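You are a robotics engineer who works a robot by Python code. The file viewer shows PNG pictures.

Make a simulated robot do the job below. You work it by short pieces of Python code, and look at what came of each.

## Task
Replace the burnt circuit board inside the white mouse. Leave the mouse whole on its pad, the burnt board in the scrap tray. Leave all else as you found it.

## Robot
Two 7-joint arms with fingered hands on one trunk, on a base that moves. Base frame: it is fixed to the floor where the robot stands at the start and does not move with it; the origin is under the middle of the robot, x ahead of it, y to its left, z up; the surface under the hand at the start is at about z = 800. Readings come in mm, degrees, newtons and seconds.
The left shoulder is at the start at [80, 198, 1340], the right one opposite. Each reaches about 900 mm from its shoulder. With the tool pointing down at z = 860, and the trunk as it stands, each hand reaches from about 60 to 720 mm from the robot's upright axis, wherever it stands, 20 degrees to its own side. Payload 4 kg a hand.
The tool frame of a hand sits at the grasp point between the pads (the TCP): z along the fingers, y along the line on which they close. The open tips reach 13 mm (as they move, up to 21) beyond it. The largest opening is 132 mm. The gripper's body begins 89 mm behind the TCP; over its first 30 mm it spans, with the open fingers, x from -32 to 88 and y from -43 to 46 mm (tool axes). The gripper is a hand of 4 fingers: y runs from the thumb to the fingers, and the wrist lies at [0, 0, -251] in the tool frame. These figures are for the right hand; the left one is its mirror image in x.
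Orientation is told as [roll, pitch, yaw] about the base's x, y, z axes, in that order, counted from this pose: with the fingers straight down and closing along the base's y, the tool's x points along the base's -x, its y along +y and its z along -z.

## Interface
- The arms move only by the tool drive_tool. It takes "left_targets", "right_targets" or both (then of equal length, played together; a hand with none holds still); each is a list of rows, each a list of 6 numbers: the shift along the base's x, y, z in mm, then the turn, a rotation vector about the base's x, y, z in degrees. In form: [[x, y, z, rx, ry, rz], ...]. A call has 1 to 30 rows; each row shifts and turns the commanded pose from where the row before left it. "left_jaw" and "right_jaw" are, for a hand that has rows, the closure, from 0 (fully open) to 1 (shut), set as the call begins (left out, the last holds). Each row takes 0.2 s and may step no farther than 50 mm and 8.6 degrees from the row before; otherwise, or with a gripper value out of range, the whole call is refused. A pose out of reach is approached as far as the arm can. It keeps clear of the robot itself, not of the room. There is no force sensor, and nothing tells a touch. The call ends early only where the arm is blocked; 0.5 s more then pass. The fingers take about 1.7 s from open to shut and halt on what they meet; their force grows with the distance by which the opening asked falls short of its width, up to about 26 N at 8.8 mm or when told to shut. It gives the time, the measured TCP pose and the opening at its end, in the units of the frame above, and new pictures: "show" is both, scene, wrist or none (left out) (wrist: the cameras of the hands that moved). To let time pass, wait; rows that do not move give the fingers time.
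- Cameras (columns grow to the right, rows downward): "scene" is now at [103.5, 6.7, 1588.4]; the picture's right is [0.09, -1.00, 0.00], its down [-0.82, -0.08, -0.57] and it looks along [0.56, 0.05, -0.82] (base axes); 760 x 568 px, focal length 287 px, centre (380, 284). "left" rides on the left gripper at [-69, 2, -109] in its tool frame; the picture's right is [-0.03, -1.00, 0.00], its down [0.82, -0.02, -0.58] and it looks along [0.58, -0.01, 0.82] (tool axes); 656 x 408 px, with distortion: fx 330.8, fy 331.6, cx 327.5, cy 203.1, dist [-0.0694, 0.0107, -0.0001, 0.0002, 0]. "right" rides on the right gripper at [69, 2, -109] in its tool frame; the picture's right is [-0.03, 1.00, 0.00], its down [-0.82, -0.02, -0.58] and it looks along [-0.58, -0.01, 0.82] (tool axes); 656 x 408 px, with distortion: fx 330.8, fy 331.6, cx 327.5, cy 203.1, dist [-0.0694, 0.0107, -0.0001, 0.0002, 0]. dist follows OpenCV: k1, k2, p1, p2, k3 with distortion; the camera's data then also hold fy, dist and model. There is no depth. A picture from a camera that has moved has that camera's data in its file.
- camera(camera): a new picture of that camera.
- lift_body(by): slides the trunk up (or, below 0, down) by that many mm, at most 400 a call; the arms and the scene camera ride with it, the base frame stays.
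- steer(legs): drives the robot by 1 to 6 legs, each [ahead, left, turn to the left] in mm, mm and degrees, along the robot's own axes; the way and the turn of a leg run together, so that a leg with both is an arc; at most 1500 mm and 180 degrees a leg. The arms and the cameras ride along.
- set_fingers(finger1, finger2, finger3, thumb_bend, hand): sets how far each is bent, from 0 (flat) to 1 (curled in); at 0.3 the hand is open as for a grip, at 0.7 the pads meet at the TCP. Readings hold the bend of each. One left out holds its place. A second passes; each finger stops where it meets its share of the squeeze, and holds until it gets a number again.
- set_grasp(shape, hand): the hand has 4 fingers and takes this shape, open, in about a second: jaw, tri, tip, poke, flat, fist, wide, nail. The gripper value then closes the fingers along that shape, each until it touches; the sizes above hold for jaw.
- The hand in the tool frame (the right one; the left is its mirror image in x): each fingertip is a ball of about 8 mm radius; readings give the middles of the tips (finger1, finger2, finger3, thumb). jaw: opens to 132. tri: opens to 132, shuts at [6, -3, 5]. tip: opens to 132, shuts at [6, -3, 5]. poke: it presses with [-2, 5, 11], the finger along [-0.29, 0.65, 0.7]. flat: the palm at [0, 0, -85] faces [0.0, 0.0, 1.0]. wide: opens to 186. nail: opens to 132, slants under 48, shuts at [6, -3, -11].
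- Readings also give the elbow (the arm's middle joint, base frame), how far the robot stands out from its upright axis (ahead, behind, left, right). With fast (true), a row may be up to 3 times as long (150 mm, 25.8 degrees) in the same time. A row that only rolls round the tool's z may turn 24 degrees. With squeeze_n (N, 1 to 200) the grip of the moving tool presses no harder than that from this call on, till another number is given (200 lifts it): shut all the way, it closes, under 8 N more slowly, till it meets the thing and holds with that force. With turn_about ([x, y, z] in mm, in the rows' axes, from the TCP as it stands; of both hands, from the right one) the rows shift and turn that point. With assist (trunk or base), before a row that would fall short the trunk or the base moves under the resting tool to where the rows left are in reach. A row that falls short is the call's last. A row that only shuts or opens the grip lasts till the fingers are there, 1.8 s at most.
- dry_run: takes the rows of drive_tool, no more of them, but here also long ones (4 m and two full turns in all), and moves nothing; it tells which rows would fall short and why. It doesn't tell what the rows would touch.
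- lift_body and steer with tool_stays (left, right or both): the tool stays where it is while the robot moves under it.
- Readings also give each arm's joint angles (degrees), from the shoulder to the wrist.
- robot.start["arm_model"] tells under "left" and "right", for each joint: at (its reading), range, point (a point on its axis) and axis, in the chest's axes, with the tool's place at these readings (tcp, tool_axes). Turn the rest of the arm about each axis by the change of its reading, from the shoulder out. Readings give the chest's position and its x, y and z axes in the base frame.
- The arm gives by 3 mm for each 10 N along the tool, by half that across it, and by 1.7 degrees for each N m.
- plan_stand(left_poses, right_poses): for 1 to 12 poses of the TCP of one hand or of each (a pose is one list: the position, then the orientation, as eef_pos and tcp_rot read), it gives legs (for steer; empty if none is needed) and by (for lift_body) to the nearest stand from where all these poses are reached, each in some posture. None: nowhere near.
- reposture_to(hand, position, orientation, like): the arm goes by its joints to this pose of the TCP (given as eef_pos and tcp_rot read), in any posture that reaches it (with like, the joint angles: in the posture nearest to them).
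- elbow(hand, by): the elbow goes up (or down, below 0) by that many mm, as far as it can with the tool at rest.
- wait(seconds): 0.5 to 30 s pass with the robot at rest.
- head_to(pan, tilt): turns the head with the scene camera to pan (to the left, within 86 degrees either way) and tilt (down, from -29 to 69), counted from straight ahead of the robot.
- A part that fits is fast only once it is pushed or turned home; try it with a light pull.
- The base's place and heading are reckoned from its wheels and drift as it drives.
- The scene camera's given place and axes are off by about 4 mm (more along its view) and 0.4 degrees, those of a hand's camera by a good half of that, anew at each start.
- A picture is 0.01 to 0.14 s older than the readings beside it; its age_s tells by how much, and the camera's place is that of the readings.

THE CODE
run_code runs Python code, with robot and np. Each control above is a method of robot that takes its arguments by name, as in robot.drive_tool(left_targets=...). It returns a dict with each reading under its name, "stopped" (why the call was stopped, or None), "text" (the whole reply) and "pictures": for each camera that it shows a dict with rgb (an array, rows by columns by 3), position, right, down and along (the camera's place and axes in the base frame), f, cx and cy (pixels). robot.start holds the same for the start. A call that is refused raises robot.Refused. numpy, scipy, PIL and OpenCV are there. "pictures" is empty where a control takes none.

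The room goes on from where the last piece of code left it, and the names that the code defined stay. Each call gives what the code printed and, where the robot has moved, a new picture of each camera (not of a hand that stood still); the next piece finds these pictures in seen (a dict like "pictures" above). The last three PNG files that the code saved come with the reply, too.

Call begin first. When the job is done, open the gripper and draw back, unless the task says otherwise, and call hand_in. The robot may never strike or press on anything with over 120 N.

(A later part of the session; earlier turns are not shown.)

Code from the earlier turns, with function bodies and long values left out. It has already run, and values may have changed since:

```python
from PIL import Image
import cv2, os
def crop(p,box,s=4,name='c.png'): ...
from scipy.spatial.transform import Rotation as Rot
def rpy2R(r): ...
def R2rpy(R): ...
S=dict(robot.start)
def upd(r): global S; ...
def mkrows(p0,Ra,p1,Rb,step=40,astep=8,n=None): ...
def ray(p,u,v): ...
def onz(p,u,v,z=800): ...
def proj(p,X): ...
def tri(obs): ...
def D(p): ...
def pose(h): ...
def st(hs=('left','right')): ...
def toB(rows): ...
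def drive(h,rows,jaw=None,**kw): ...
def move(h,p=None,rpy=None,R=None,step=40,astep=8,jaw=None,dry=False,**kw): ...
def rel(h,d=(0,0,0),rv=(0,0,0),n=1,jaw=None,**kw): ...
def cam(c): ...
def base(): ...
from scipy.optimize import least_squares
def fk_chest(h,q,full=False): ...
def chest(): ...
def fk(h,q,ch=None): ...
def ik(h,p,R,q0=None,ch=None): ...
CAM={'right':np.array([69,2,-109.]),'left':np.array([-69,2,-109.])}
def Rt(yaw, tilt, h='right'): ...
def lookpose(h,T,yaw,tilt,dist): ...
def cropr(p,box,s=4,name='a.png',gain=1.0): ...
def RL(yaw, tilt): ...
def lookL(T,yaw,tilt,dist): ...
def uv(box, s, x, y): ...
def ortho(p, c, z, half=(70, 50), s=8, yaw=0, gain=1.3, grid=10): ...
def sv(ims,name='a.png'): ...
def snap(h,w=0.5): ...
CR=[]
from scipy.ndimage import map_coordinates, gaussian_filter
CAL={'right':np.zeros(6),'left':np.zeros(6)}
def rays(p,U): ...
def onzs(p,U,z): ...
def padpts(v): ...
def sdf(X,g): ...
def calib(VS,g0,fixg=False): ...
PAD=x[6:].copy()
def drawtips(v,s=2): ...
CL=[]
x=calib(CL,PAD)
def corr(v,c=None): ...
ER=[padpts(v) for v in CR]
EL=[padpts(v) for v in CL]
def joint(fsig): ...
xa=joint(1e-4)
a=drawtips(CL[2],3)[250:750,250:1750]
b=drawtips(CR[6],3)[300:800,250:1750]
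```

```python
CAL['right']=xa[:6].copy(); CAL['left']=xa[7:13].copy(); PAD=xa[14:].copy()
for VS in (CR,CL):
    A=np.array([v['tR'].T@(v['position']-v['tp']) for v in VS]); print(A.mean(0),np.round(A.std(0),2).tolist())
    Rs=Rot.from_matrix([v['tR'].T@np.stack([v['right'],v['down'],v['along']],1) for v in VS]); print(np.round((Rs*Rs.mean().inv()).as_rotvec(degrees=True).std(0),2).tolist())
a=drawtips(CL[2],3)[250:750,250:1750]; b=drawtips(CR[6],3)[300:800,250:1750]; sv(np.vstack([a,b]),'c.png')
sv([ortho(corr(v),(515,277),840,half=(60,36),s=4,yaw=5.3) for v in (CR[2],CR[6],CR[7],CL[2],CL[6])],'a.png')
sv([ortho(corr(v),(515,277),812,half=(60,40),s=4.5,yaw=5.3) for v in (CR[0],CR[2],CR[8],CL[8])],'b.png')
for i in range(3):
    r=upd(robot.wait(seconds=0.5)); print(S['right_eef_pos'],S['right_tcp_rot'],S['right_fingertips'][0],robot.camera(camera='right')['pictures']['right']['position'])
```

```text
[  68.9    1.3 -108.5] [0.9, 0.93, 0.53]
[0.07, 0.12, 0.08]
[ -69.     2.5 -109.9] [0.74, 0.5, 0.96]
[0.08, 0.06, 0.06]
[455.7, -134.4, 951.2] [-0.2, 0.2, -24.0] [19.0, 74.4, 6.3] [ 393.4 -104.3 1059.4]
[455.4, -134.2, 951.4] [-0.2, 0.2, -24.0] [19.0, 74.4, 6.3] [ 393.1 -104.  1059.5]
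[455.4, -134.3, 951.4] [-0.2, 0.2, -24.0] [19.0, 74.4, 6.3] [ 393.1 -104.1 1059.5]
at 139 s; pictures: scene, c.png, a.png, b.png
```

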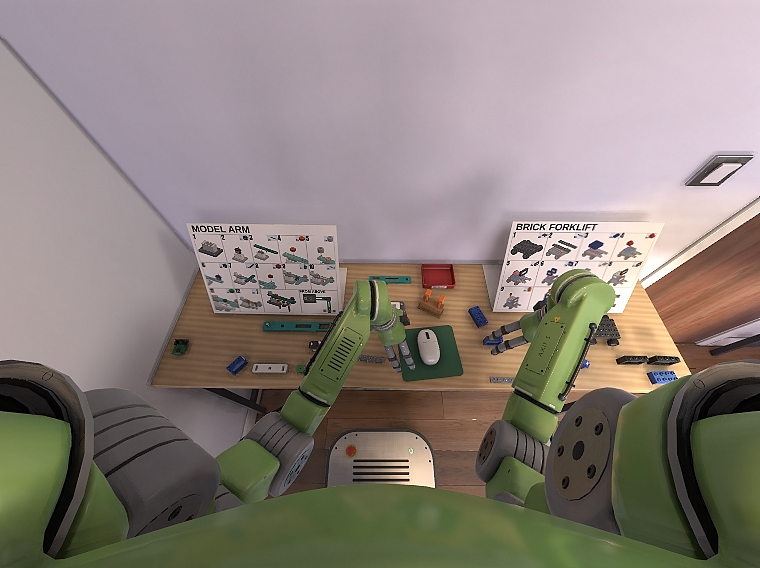

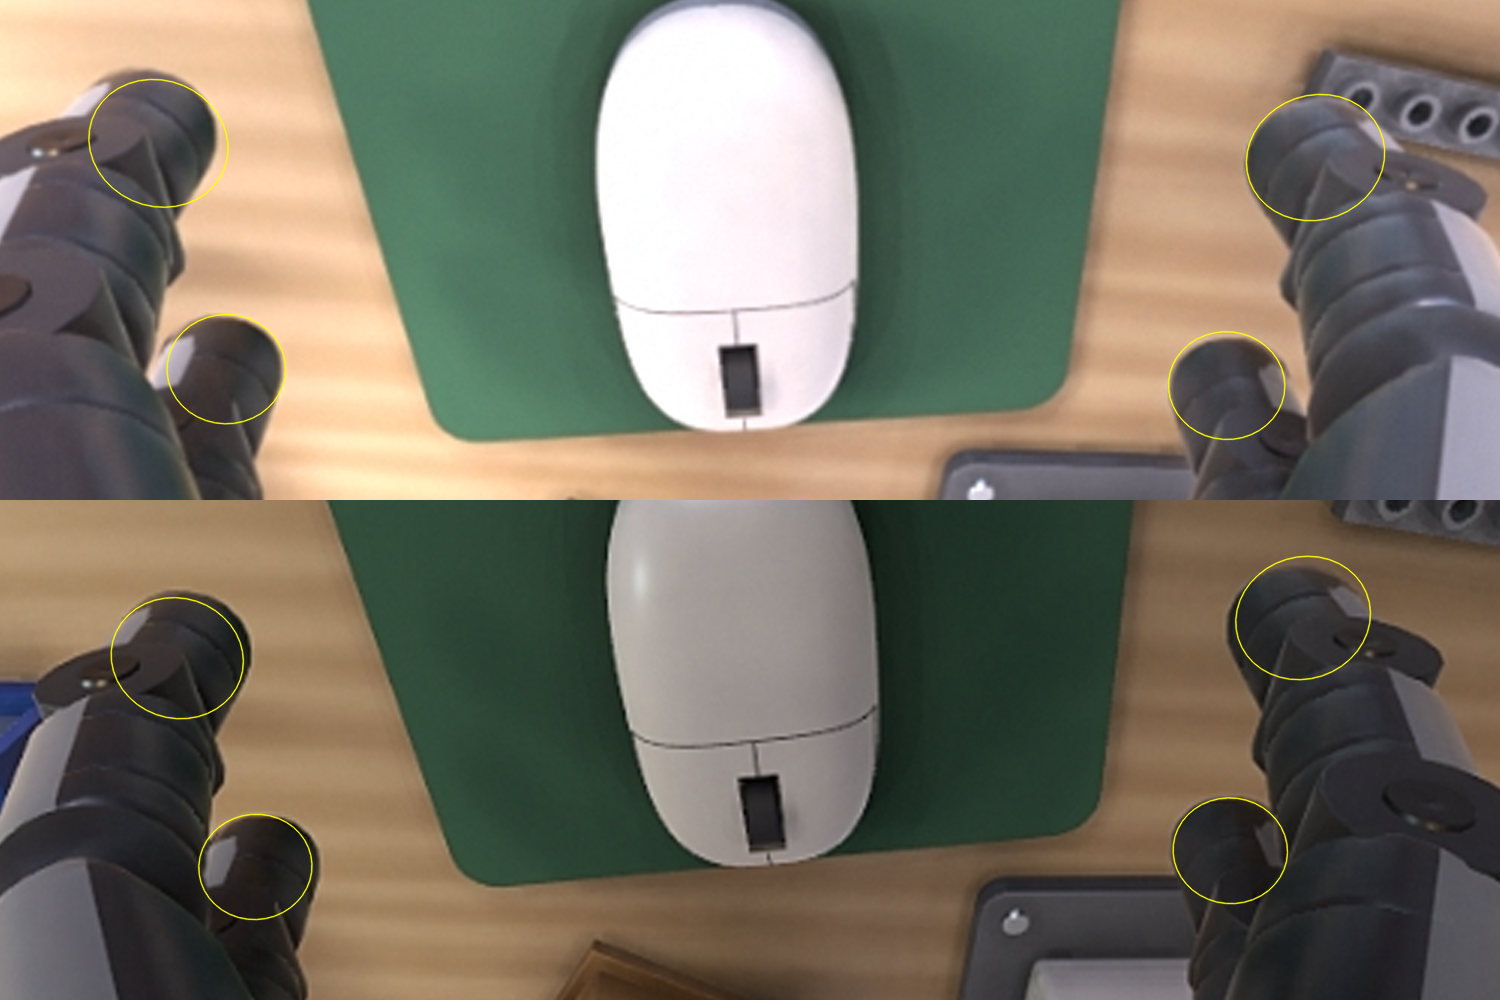

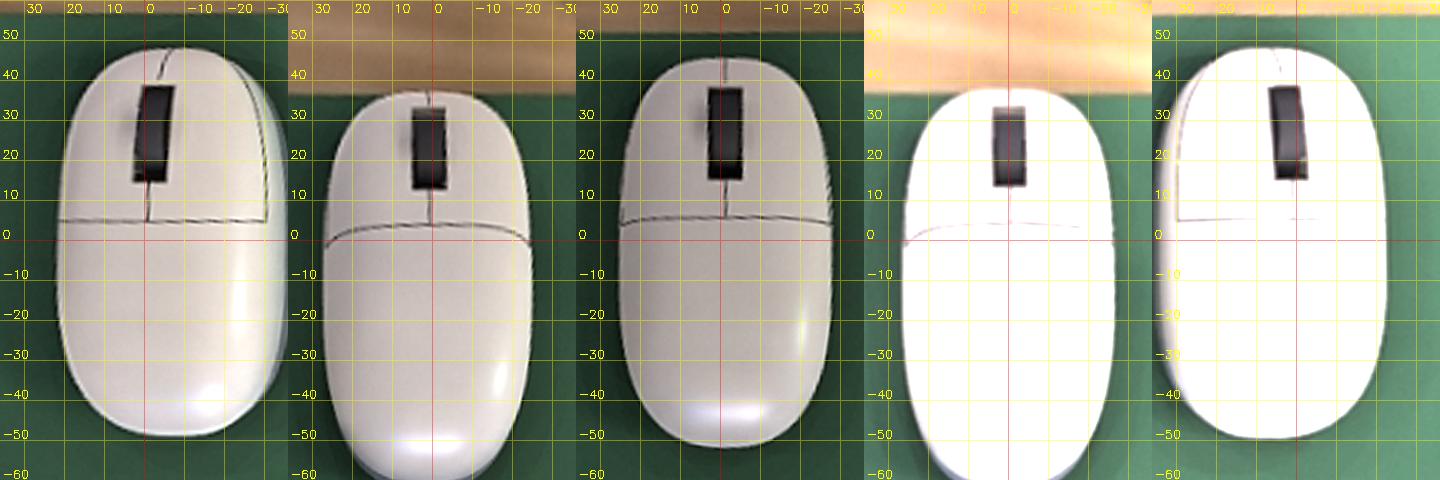

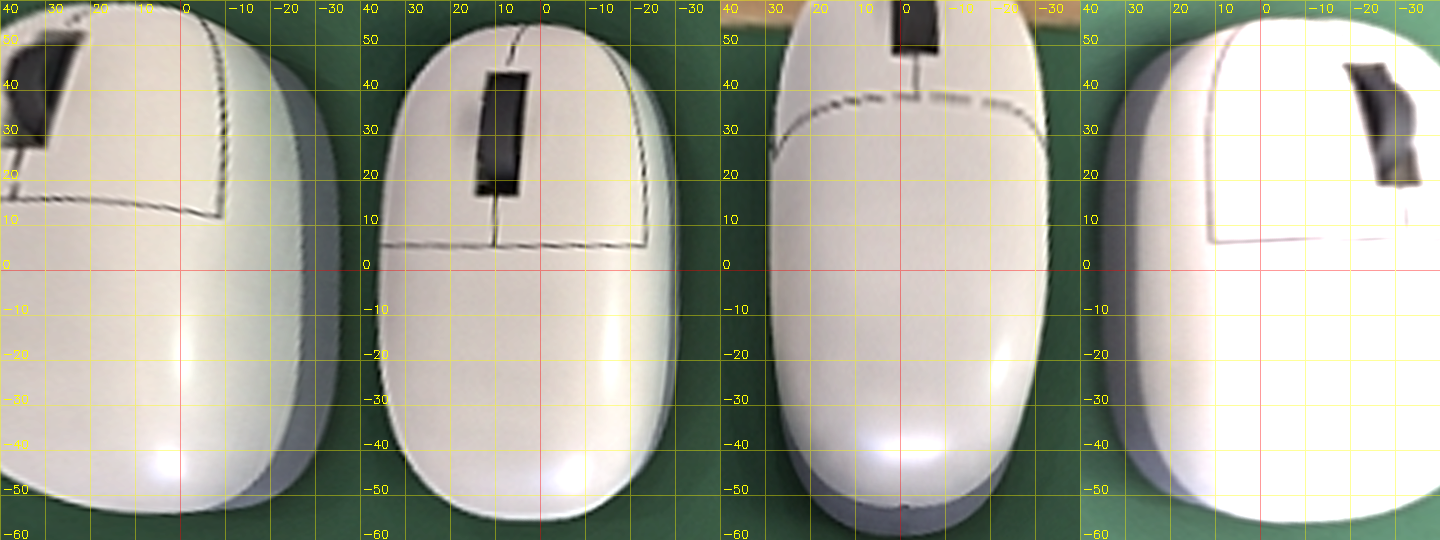

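```python
MC=np.array([515.,277.]); MY=5.3
def snap(h,w=0.5):
    if w: upd(robot.wait(seconds=w))
    v=cam(h); p,R=pose(h); v['tp']=p; v['tR']=R; v['h']=h; v['tips']=np.array(S[h+'_fingertips']); return corr(v)
def drawtips(v,s=2):
    im=cv2.resize(v['rgb'],None,fx=s,fy=s,interpolation=cv2.INTER_CUBIC); q=v
    for t in v['tips']:
        X=v['tp']+v['tR']@t; d=X-q['position']; n=d/np.linalg.norm(d); a=np.cross(n,[0,0,1]); a/=np.linalg.norm(a); b=np.cross(n,a)
        th=np.linspace(0,2*np.pi,40)[:,None]; U=(proj(q,X+8*(np.cos(th)*a+np.sin(th)*b))+0.5)*s-0.5
        cv2.polylines(im,[np.round(U*16).astype(np.int32)],True,(255,255,0),1,cv2.LINE_AA,4)
    return im
def JW(w): return float(np.clip(1-w/132,0,1))
move('left',[500,420,905],R=RL(-85,25)); move('left',[500,410,865],R=RL(-85,30))
move('right',[500,240,930],[0,0,MY],jaw=JW(84),squeeze_n=10)
move('right',[515,277,870],[0,0,MY])
move('right',[515,277,826],[0,0,MY],step=15)
v=snap('right'); l=snap('left',0); st(); print(S['right_fingertips'])
cropr(l,(200,100,460,300),4,'a.png')
```

```text
!! left hand out of reach, approached as far as the arm can: row 1 (row 1: joint 5 at its end (1 is at the shoulder); short by 9.0 mm and 1.0 degrees)
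left [500.1 419.7 893.8] [-0.2 26.3 95. ] w 131.8 j [-16.9, -19.2, 26.8, 100.1, 164.1, 118.8, -12.7]
right [516.  278.7 825.9] [0.3 0.  5.4] w 82.9 j [-9.4, -18.8, 30.6, 87.2, 137.8, 122.5, 51.2]
[[17.9, 49.1, 4.8], [-18.3, 49.3, 5.6], [-18.1, -49.4, 5.0], [17.4, -50.5, 4.9]]
at 145 s; pictures: scene, right, left, a.png
```

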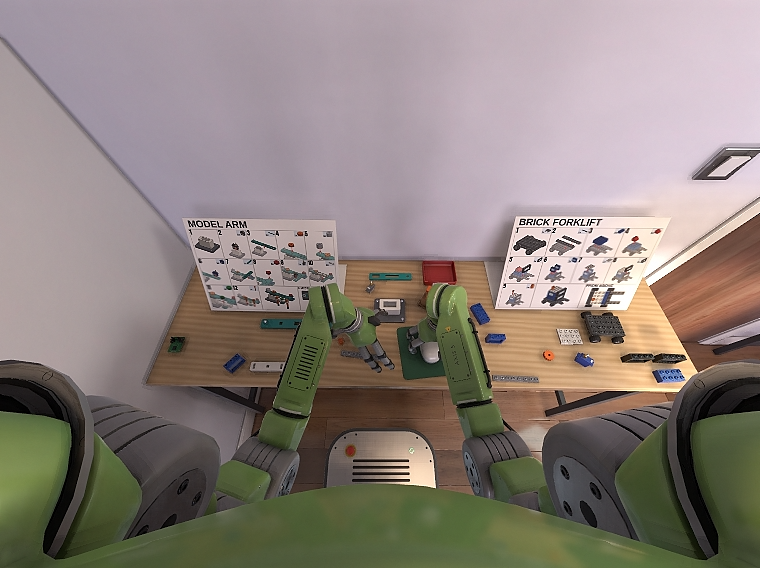

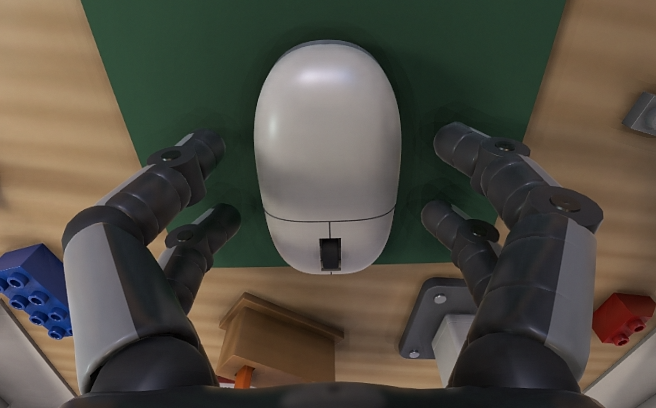

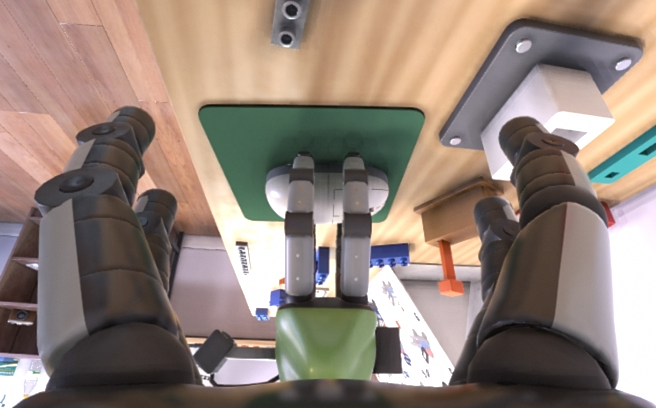

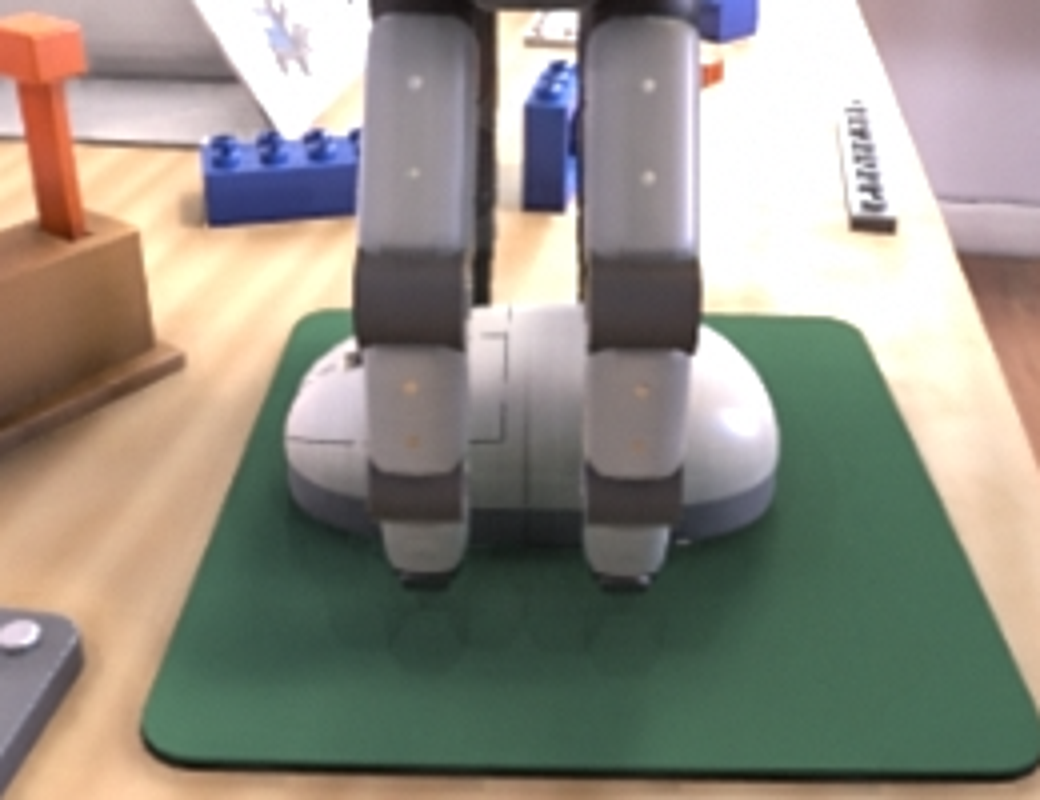

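```python
rel('right',[-0.5,-1.2,0])
rel('right',jaw=1,squeeze_n=8); upd(robot.wait(seconds=1)); st('right'); print(S['right_fingertips'])
l0=snap('left',0); v0=snap('right',0)
rel('right',[0,0,6],n=3); st('right')
l1=snap('left'); v1=snap('right',0)
def rc(p,box,s=4,gain=1.0):
    im=Image.fromarray(np.clip(p['rgb']*gain,0,255).astype(np.uint8)).crop(box)
    return np.array(im.resize((int(im.width*s),int(im.height*s)),Image.BICUBIC).rotate(180))
sv([rc(l0,(250,140,410,240)),rc(l1,(250,140,410,240))])
```

```text
right [515.6 276.  826.6] [0.3 0.  5.4] w 52.4 j [-9.2, -18.9, 30.7, 87.4, 137.7, 122.7, 50.9]
[[18.7, 33.9, 5.5], [-18.2, 35.1, 4.4], [-17.7, -34.5, 5.4], [18.6, -33.2, 4.9]]
right [516.4 276.4 833.1] [ 0.3 -0.1  5.4] w 52.4 j [-9.1, -19.3, 31.7, 87.7, 136.8, 124.3, 49.8]
at 150 s; pictures: scene, right, a.png
```

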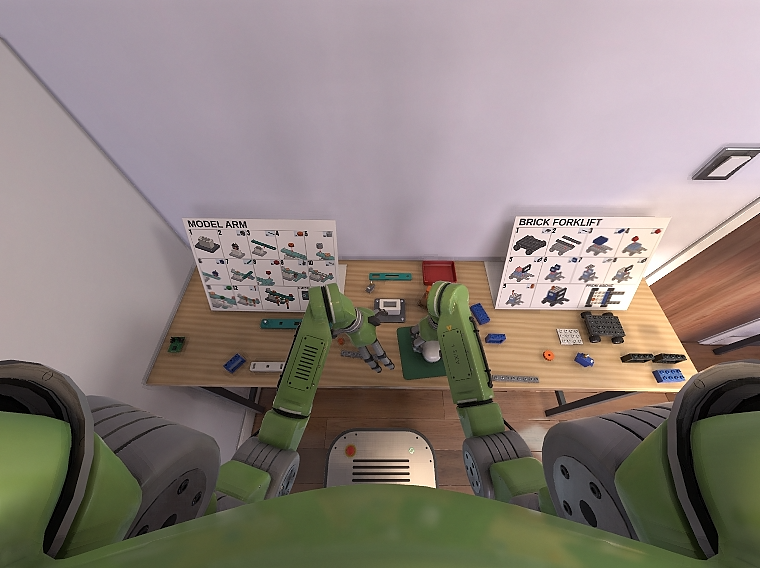

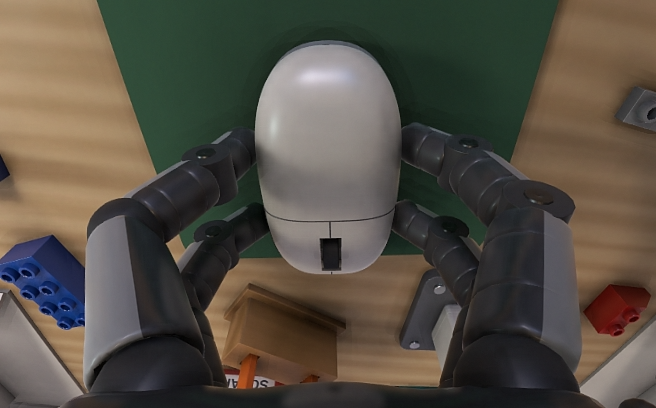

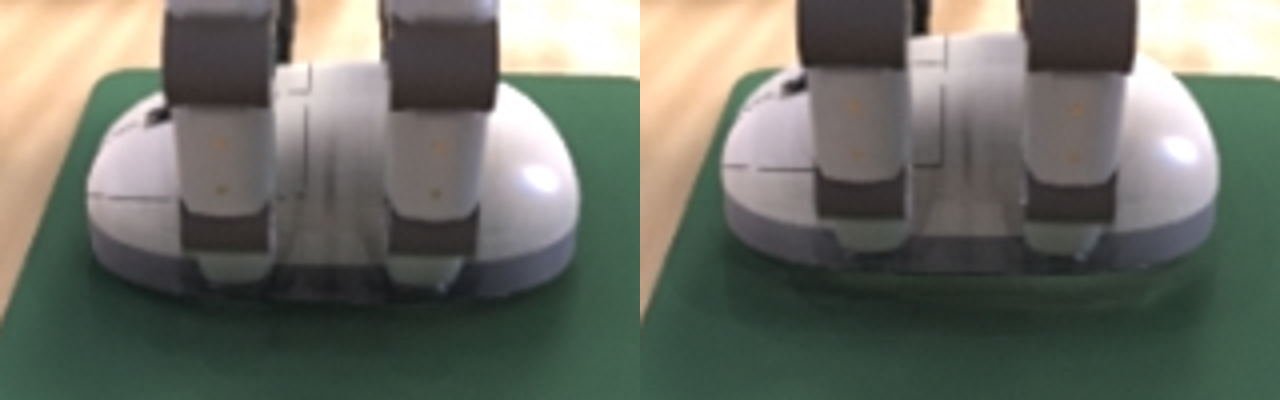

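```python
rel('right',jaw=1,squeeze_n=14)
move('left',[490,470,930],R=RL(-70,20))
move('right',[500,260,900],[0,0,MY],step=20)
print(S['right_gripper_width'])
for yaw,tilt in [(-60,80),(-45,80),(-75,75),(-60,70)]:
    p,R=lookL([490,270,985],yaw,tilt,215); print(yaw,tilt,p,ik('left',p,R), p+R@CAM['left'])
print(ik('right',np.array([490,260,1010]),rpy2R([20,0,MY])),chest()[0])
```

```text
51.5
-60 80 [451.9 335.7 941.8] (array([-29. , -61.6,  59.4,  69. , 118.8, -37.2, 161.3]), np.float64(0.0030297103511960307)) [390.5 438.  892.8]
-45 80 [436.2 323.6 941.8] (array([-63. , -26.7, -12.1, 118.6,  91.5,  21.2, 171. ]), np.float64(5.944308499628198)) [350.4 406.6 892.8]
-75 75 [469.3 346.7 948.6] (array([-11.2, -65. ,  94. ,  31.1, 110.9, -70.1, 171. ]), np.float64(6.9415091669886495)) [435.5 465.1 910.2]
-60 70 [448.7 341.2 955.7] (array([-50.6, -65. ,  54. ,  86.5, 163. ,   4.9, 101.6]), np.float64(31.510345916910136)) [384.  449.3 928.1]
(array([  9.6, -44.4,  81.5,  76.8, 129.4, 162. ,  11.9]), np.float64(0.0005406957247729721)) [ 119.2  425.8 1387.8]
at 154 s; pictures: scene, right, left
```

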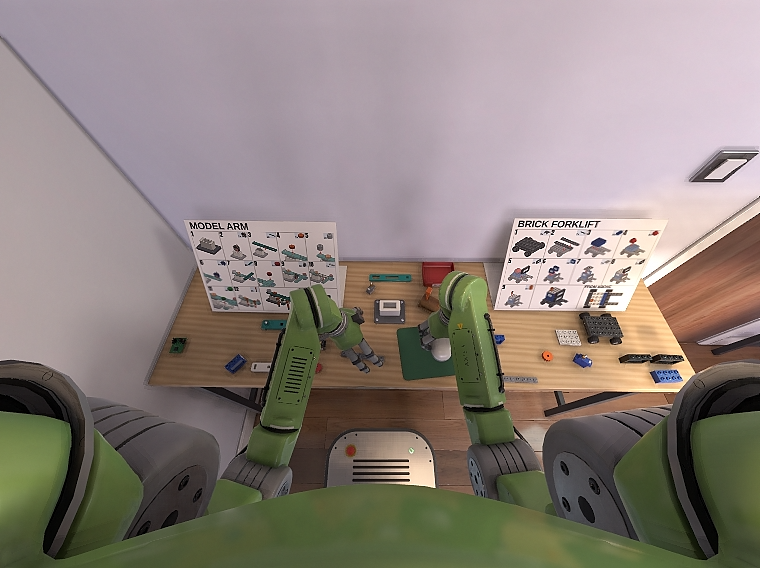

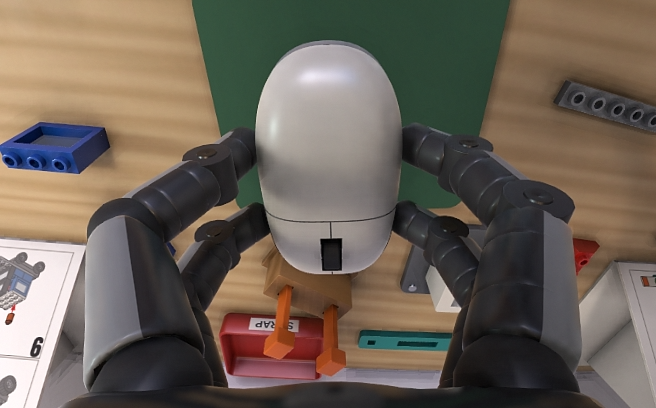

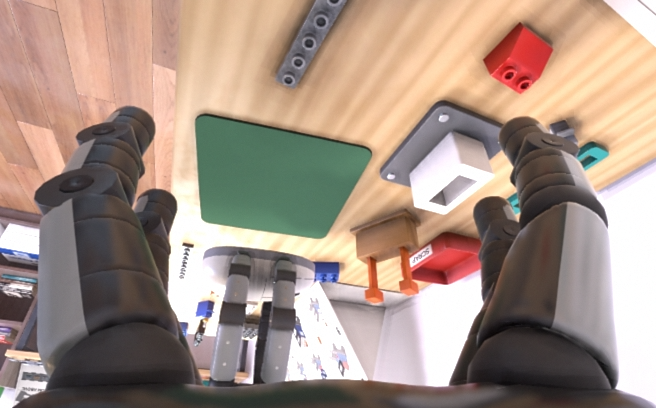

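```python
for yaw,tilt,p in [(-55,45,[450,420,880]),(-55,50,[460,400,890]),(-45,50,[460,400,890]),(-65,45,[480,420,880])]:
    R=RL(yaw,tilt); print(yaw,tilt,ik('left',np.array(p),R),p+R@CAM['left'])
Rr=Rot.from_rotvec(np.array([0.8,0.6*0.5,0])/np.linalg.norm([0.8,0.3])*40,degrees=True).as_matrix()@rpy2R([0,0,MY])
print(Rr[:,2],ik('right',np.array([520,290,960]),Rr))
move('right',[510,250,960],[0,0,MY],step=20)
move('right',[520,280,965],R=Rr,step=20,astep=5)
move('left',[450,420,885],R=RL(-50,47),step=25,astep=6)
st()
l=snap('left'); print(proj(l,pose('right')[0]))
sv(rc(l,(180,180,480,400),4,1.5))
```

```text
-55 45 (array([-40.6, -26.2, -12.1, 132.7, 163. ,  61.9,  63.2]), np.float64(33.109595078448876)) [376.2 522.  908.3]
-55 50 (array([-43.6, -26. , -12.1, 130.8, 163. ,  52.5,  71.2]), np.float64(34.27848475227177)) [385.  503.6 907.2]
-45 50 (array([-42.9, -26.9, -12.1, 129.9, 163. ,  48.3,  79.6]), np.float64(13.315311005034776)) [368.2 489.  907.2]
-65 45 (array([-30.8, -14.3, -12.1, 131.3, 163. ,  88.4,  33.9]), np.float64(52.41069399853192)) [425.  533.2 908.3]
[-0.2  0.6 -0.8] (array([ 12.7, -22.1,  68.6,  52.1, 143.8, 163. ,  10.3]), np.float64(0.0006576277231988314))
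!! left hand out of reach, approached as far as the arm can: row 2 (row 2: joint 5 at its end (1 is at the shoulder); short by 5.0 mm and 2.0 degrees)
left [479.4 455.1 919. ] [ -1.   27.  114.7] w 131.8 j [-15.4, -26.6, 18.6, 117.7, 163.7, 110.2, 8.7]
right [516.8 280.7 966.2] [39.3  9.5  9. ] w 51.5 j [14.2, -22.3, 68.8, 51.5, 142.1, 164.5, 7.1]
[[274.3 345.7]]
at 159 s; pictures: scene, right, left, a.png
```

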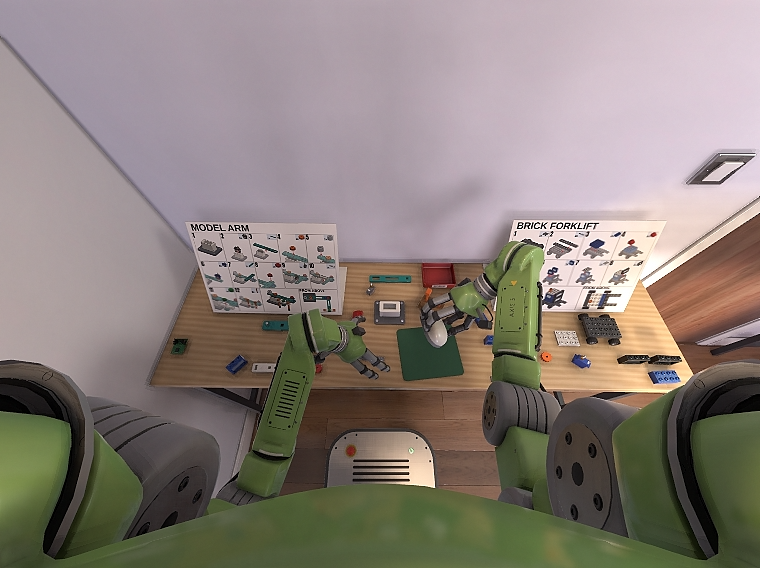

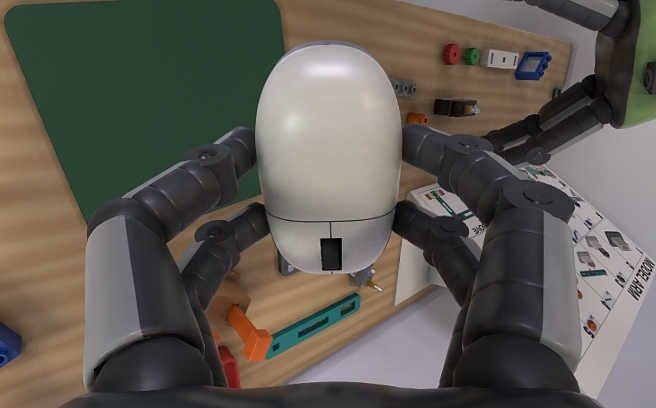

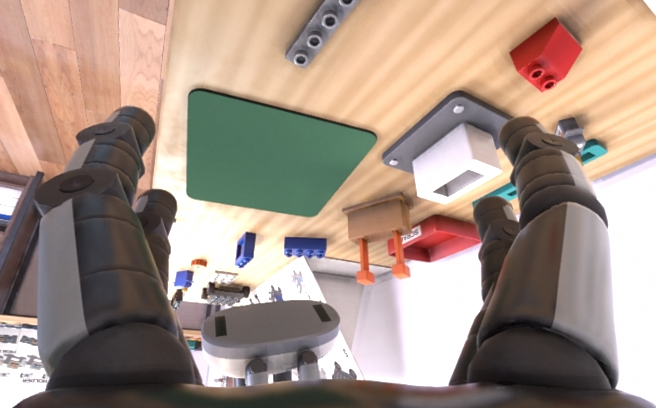

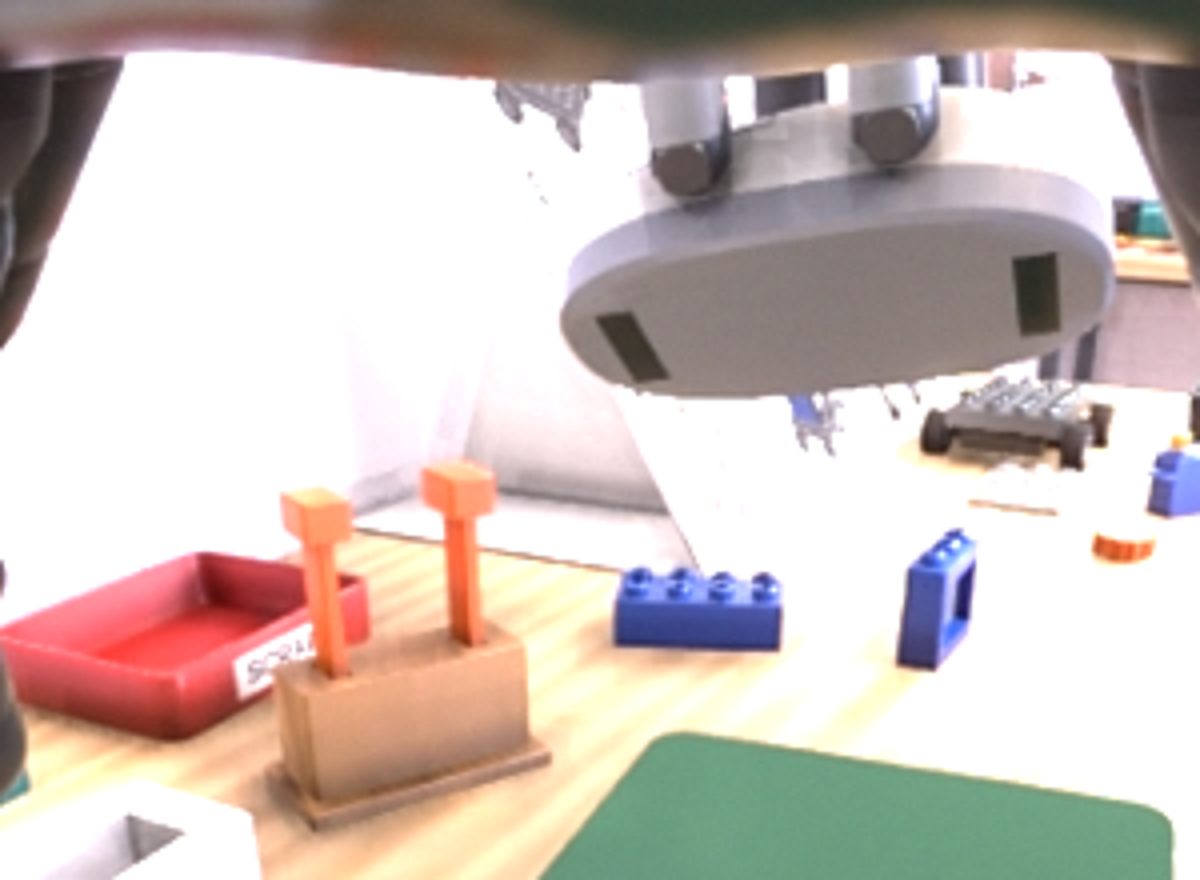

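```python
move('right',[510,260,950],[0,0,MY],step=20,astep=5)
def supell(g,th):
    a,b,n=g[3:6]; c,s=np.cos(th),np.sin(th)
    x=a*np.sign(c)*np.abs(c)**(2/n); y=b*np.sign(s)*np.abs(s)**(2/n)
    cy,sy=np.cos(np.radians(g[2])),np.sin(np.radians(g[2]))
    return np.c_[g[0]+cy*x-sy*y,g[1]+sy*x+cy*y,np.full(len(th),g[6])]
def sedist(X,g):
    cy,sy=np.cos(np.radians(g[2])),np.sin(np.radians(g[2])); d=X[:,:2]-g[:2]
    x=cy*d[:,0]+sy*d[:,1]; y=-sy*d[:,0]+cy*d[:,1]; a,b,n=g[3:6]
    F=(np.abs(x/a)**n+np.abs(y/b)**n)**(1/n)
    gx=F**(1-n)*np.abs(x/a)**(n-1)/a; gy=F**(1-n)*np.abs(y/b)**(n-1)/b
    return (F-1)/np.hypot(gx,gy)
def padfix(v,pts=None):
    # refine the camera's place from the pad's outline
    e=padpts(v) if pts is None else pts
    def mk(x):
        q=dict(v); Rr=Rot.from_rotvec(x[3:],degrees=True).as_matrix()
        q['position']=v['position']+x[:3]
        for k in ('right','down','along'): q[k]=Rr@v[k]
        return q
    def f(x): return np.r_[sdf(onzs(mk(x),e,PAD[6]),PAD)/0.25/np.sqrt(max(1,len(e)/25)),x[:3]/0.7,x[3:]/0.1]
    s=least_squares(f,np.zeros(6),loss='soft_l1'); q=mk(s.x); q['fix']=s.x; return q
VF=[padfix(corr(v)) for v in CR+CL]
g=np.array([515,277,5.3,54,28.5,2.7,812.]); SE=[];BE=[]
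for v in VF:
    th=np.linspace(0,2*np.pi,160,endpoint=False); X=supell(g,th); im=v['rgb'].astype(float); se=[];be=[]
    for i,x in enumerate(X):
        t=X[(i+1)%160]-X[i-1]; n=np.array([t[1],-t[0],0]); n/=np.linalg.norm(n); d=v['position']-x; d/=np.linalg.norm(d)
        if n@d<0.4: continue
        dz=np.arange(5,-16,-0.2); U=proj(v,x+dz[:,None]*[0,0,1]); col=np.stack([map_coordinates(im[...,k],U[:,::-1].T,order=1) for k in range(3)],1)
        gr=np.gradient(col[:,0]); j=np.argmin(gr[:50]); se.append(U[j]); k=j+25+np.argmin(np.gradient(col[:,2])[j+25:]); be.append(U[k])
    SE.append(np.array(se));BE.append(np.array(be))
for E,z in ((SE,812),(BE,802)):
    g[6]=z
    s=least_squares(lambda g:np.concatenate([sedist(onzs(v,e,g[6]),g) for v,e in zip(VF,E) if len(e)]),g,loss='soft_l1',f_scale=0.3); print(np.round(s.x,2).tolist(),np.median(np.abs(s.fun)),len(s.fun))
    if z==812: SEAM=s.x.copy()
```

```text
[515.24, 276.76, 5.35, 53.53, 28.88, 2.79, 812.98] 0.2739877729424175 255
[515.1, 276.71, 5.32, 53.81, 29.23, 2.73, 804.35] 0.2772768562968997 255
at 161 s; pictures: scene, right
```

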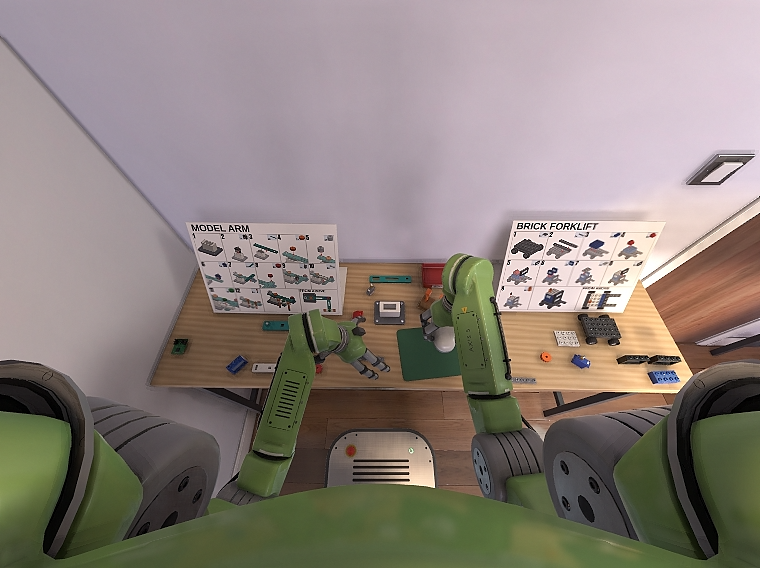

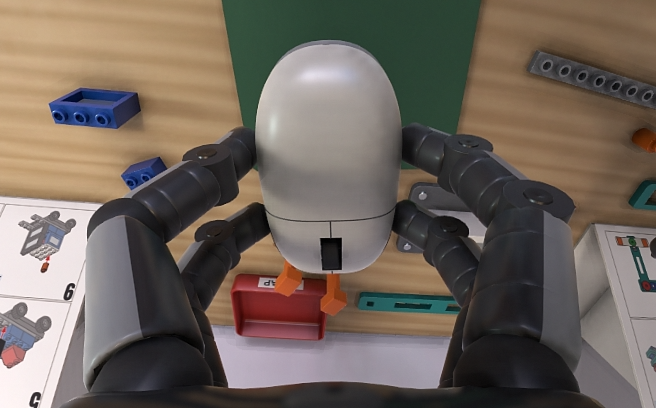

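```python
MY=-40.; MC=np.array([502.,278.])
def mw(u,w,z): 
    c,s=np.cos(np.radians(MY)),np.sin(np.radians(MY)); return np.array([MC[0]+c*u-s*w,MC[1]+s*u+c*w,z])
def wm(X):
    c,s=np.cos(np.radians(MY)),np.sin(np.radians(MY)); X=np.array(X,float); d=X[...,:2]-MC
    return np.stack([c*d[...,0]+s*d[...,1],-s*d[...,0]+c*d[...,1],X[...,2]],-1)
for t in (35,45):
    R=RL(MY,t); p=mw(-24,0,810.5)-R@np.array([-18,0,5]); print(t,p,ik('left',p,R))
print(ik('right',mw(12,0,827),rpy2R([0,0,MY+180]),q0=[-9,-18,30,87,137,122,-80]))
move('right',mw(0.5,0,870),[0,0,MY],step=20,astep=6)
move('right',mw(0.5,0,832),[0,0,MY],step=10)
upd(robot.wait(seconds=0.5)); st('right')
move('right',mw(0.5,0,826),[0,0,MY],step=2)
l=snap('left'); st('right')
sv(rc(l,(200,80,400,230),5))
```

```text
35 [492.7 285.8 824.9] (array([-52.4,  -8.9,   5.3,  94.6, 153. ,  66.8,  87.2]), np.float64(0.0007232273598469395))
45 [490.7 287.5 826.8] (array([-54.2, -13. ,   2.8,  96.1, 151.7,  49.9,  98.6]), np.float64(0.001069174854770178))
(array([ -8.3, -18.5,  28.5,  86.5, 139.6, 119.1, -82.5]), np.float64(2.3297596266852513e-05))
right [501.9 278.1 832.1] [  0.1   0.2 -39.9] w 51.5 j [-9.8, -24.2, 36.8, 83.2, 140.5, 118.0, 99.7]
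right [502.  278.2 826.7] [  0.1   0.1 -39.9] w 51.5 j [-9.8, -23.7, 36.0, 82.7, 141.1, 116.7, 100.4]
at 166 s; pictures: scene, right, a.png
```

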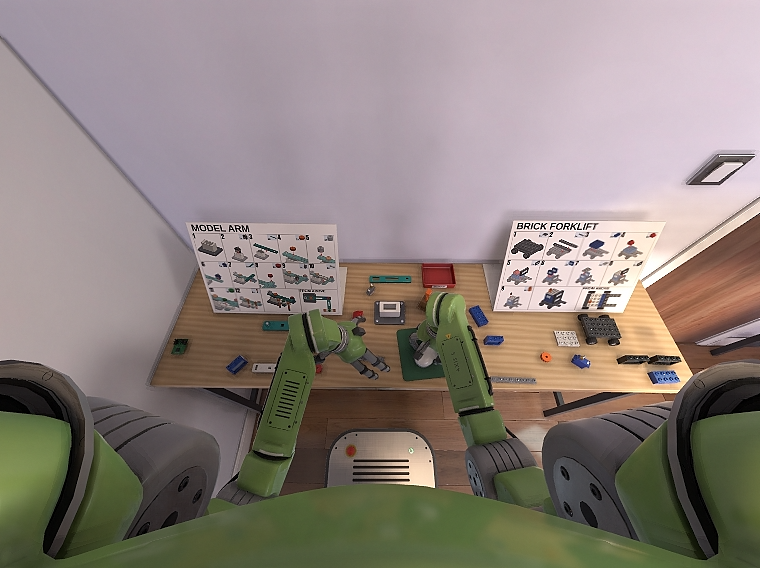

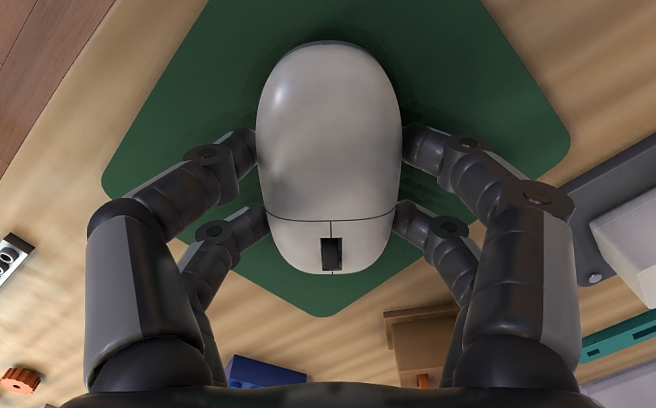

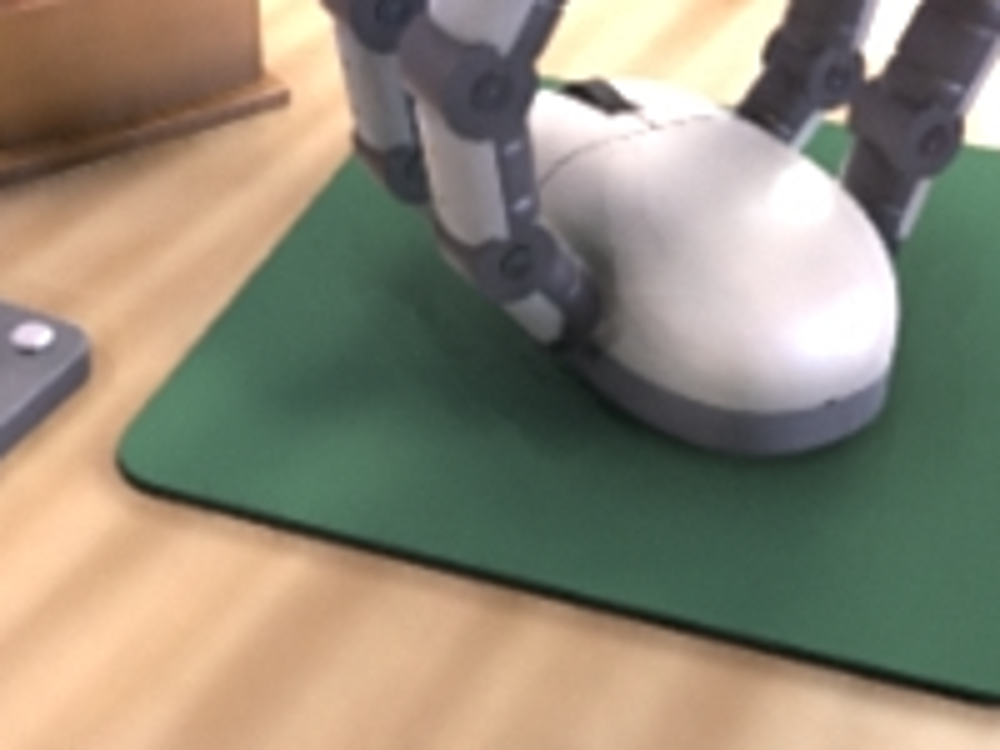

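```python
rel('right',jaw=1,squeeze_n=25); upd(robot.wait(seconds=0.7)); print(S['right_gripper_width'],S['right_fingertips'])
rel('right',[0,0,5],n=3); l1=snap('left'); st('right')
sv([rc(l,(220,80,400,200),4),rc(l1,(220,80,400,200),4)])
rel('right',[0,0,-5],n=3)
```

```text
51.2 [[17.7, 33.4, 4.8], [-18.4, 32.6, 5.1], [-17.6, -33.2, 4.9], [19.6, -32.8, 4.9]]
right [502.1 277.7 830.7] [  0.1   0.3 -40. ] w 51.2 j [-9.8, -23.8, 36.5, 82.9, 140.6, 117.7, 99.7]
at 170 s; pictures: scene, a.png
```

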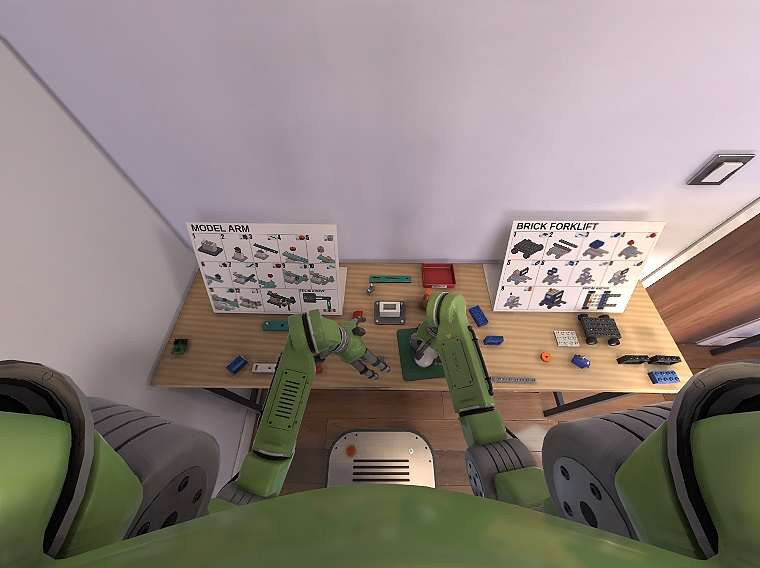

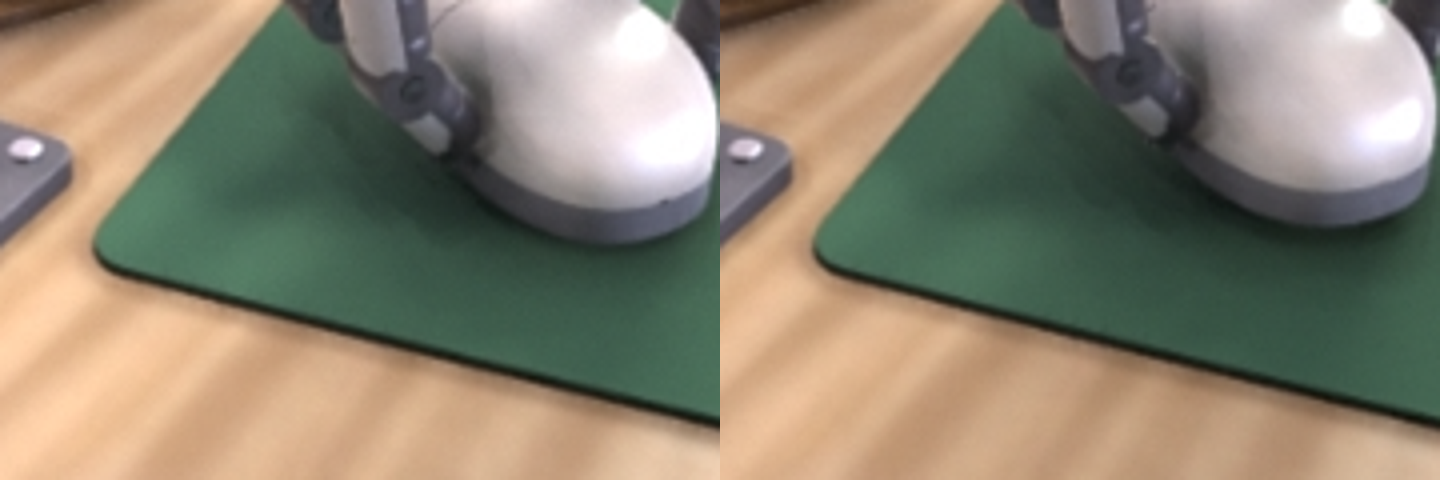

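```python
rel('right',jaw=JW(80)); rel('right',[0,0,70],n=3)
move('right',mw(30,0,915),[0,0,MY])
rel('right',rv=[0,0,180],n=9)
move('right',mw(45,0,915),[0,0,MY+180]); st('right')
for b in (0.3,0.2,0.1,0.0):
    upd(robot.set_fingers(finger1=0.3+(0.3-b),thumb_bend=0.3+(0.3-b),finger2=b,finger3=b,hand='left')); upd(robot.wait(seconds=0.5)); print(b,S['left_bend'],S['left_fingertips'],S['left_gripper_width'])
upd(robot.set_fingers(finger1=0.4,thumb_bend=0.4,finger2=0.2,finger3=0.2,hand='left'))
v=padfix(snap('right')); print(v['fix'])
def outline(v,g,im=None,s=1,col=(255,0,0)):
    im=v['rgb'].copy() if im is None else im
    U=(proj(v,supell(g,np.linspace(0,2*np.pi,100)))+0.5)*s-0.5
    cv2.polylines(im,[np.round(U*16).astype(np.int32)],True,col,1,cv2.LINE_AA,4); return im
sv(ortho(v,MC,813,half=(70,45),s=6,yaw=MY))
```

```text
right [538.  247.  913.4] [  0.1   0.2 139.7] w 79.6 j [-4.1, -36.1, 74.5, 60.1, 137.9, 121.6, -87.9]
0.3 [0.3, 0.3, 0.3, 0.3] [[-16.9, 73.6, 5.1], [18.0, 73.9, 4.7], [17.9, -73.6, 4.9], [-18.4, -74.2, 4.9]] 133.1
0.2 [0.4, 0.2, 0.2, 0.36] [[-17.5, 56.2, 6.4], [18.1, 84.9, 0.6], [17.2, -85.9, 1.1], [-17.6, -56.9, 4.9]] 99.2
0.1 [0.5, 0.1, 0.1, 0.44] [[-17.8, 40.9, 4.6], [17.8, 94.3, -5.4], [18.6, -93.8, -6.3], [-18.2, -36.4, 2.9]] 62.6
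0.0 [0.6, 0.0, 0.0, 0.6] [[-17.5, 25.4, 5.3], [17.9, 104.3, -13.1], [17.7, -104.0, -12.8], [-17.2, -22.0, 4.5]] 31.5
[ 0.1  1.2 -0.4  0.   0.  -0.1]
at 183 s; pictures: scene, right, left, a.png
```

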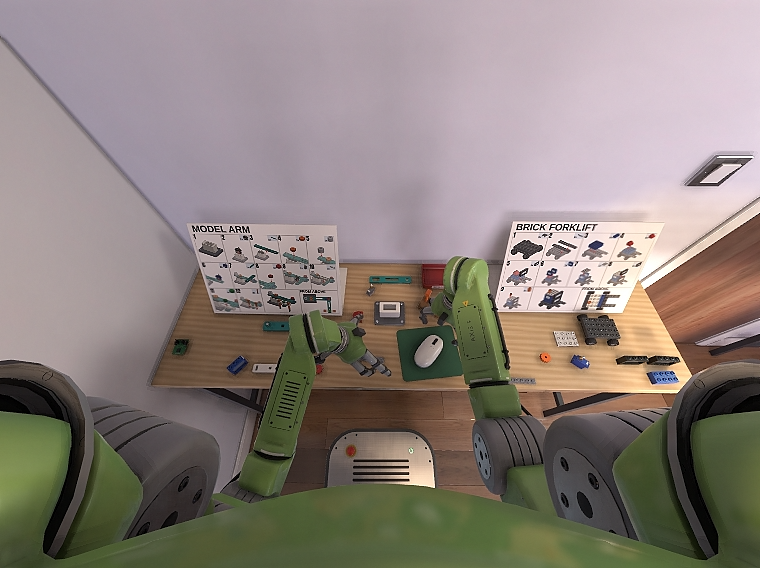

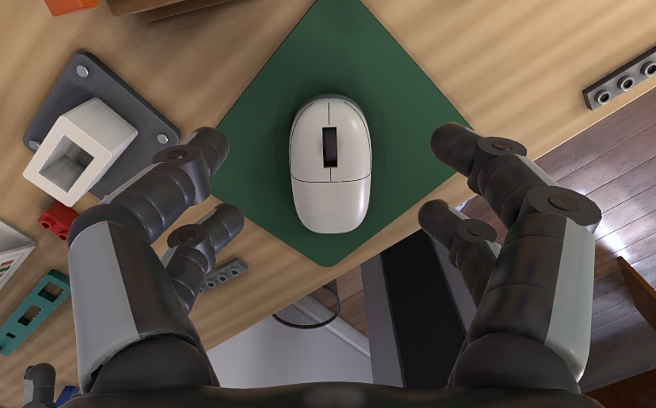

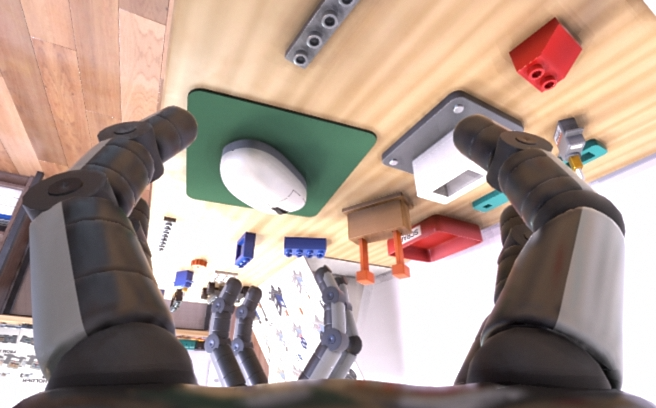

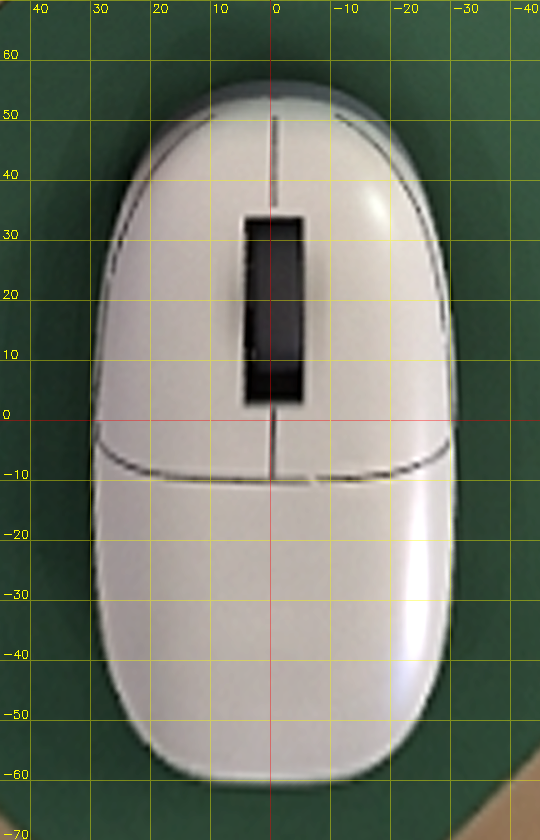

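```python
MC=mw(0,-0.4,0)[:2]
def tipsW(h): p,R=pose(h); return p+np.array(S[h+'_fingertips'])@R.T
RLh=RL(MY,43)
def Lp(u,z,w=0): return mw(u,w,z)-RLh@np.array([-18,0,5.5])
move('left',[455,360,910],R=RL(-45,25),step=25,astep=6)
move('left',Lp(-45,865),R=RLh,step=25,astep=6)
move('left',Lp(-26,825),R=RLh,step=12)
l=snap('left'); v=snap('right',0); st(); print(wm(tipsW('left')))
sv(rc(v,(200,100,460,330),4,1.3))
```

```text
left [488.8 289.2 843.6] [  0.   42.7 139.9] w 98.0 j [-54.0, -10.2, -2.0, 102.2, 151.7, 57.1, 94.2]
right [537.9 246.8 913.4] [  0.1   0.4 139.7] w 79.6 j [-4.2, -36.2, 74.5, 60.2, 137.9, 121.6, -87.9]
[[-27.1 -57.3 827.7]
 [ -4.7 -85.3 855.9]
 [ -3.6  85.3 855.4]
 [-28.   56.4 827.6]]
at 188 s; pictures: scene, left, a.png
```

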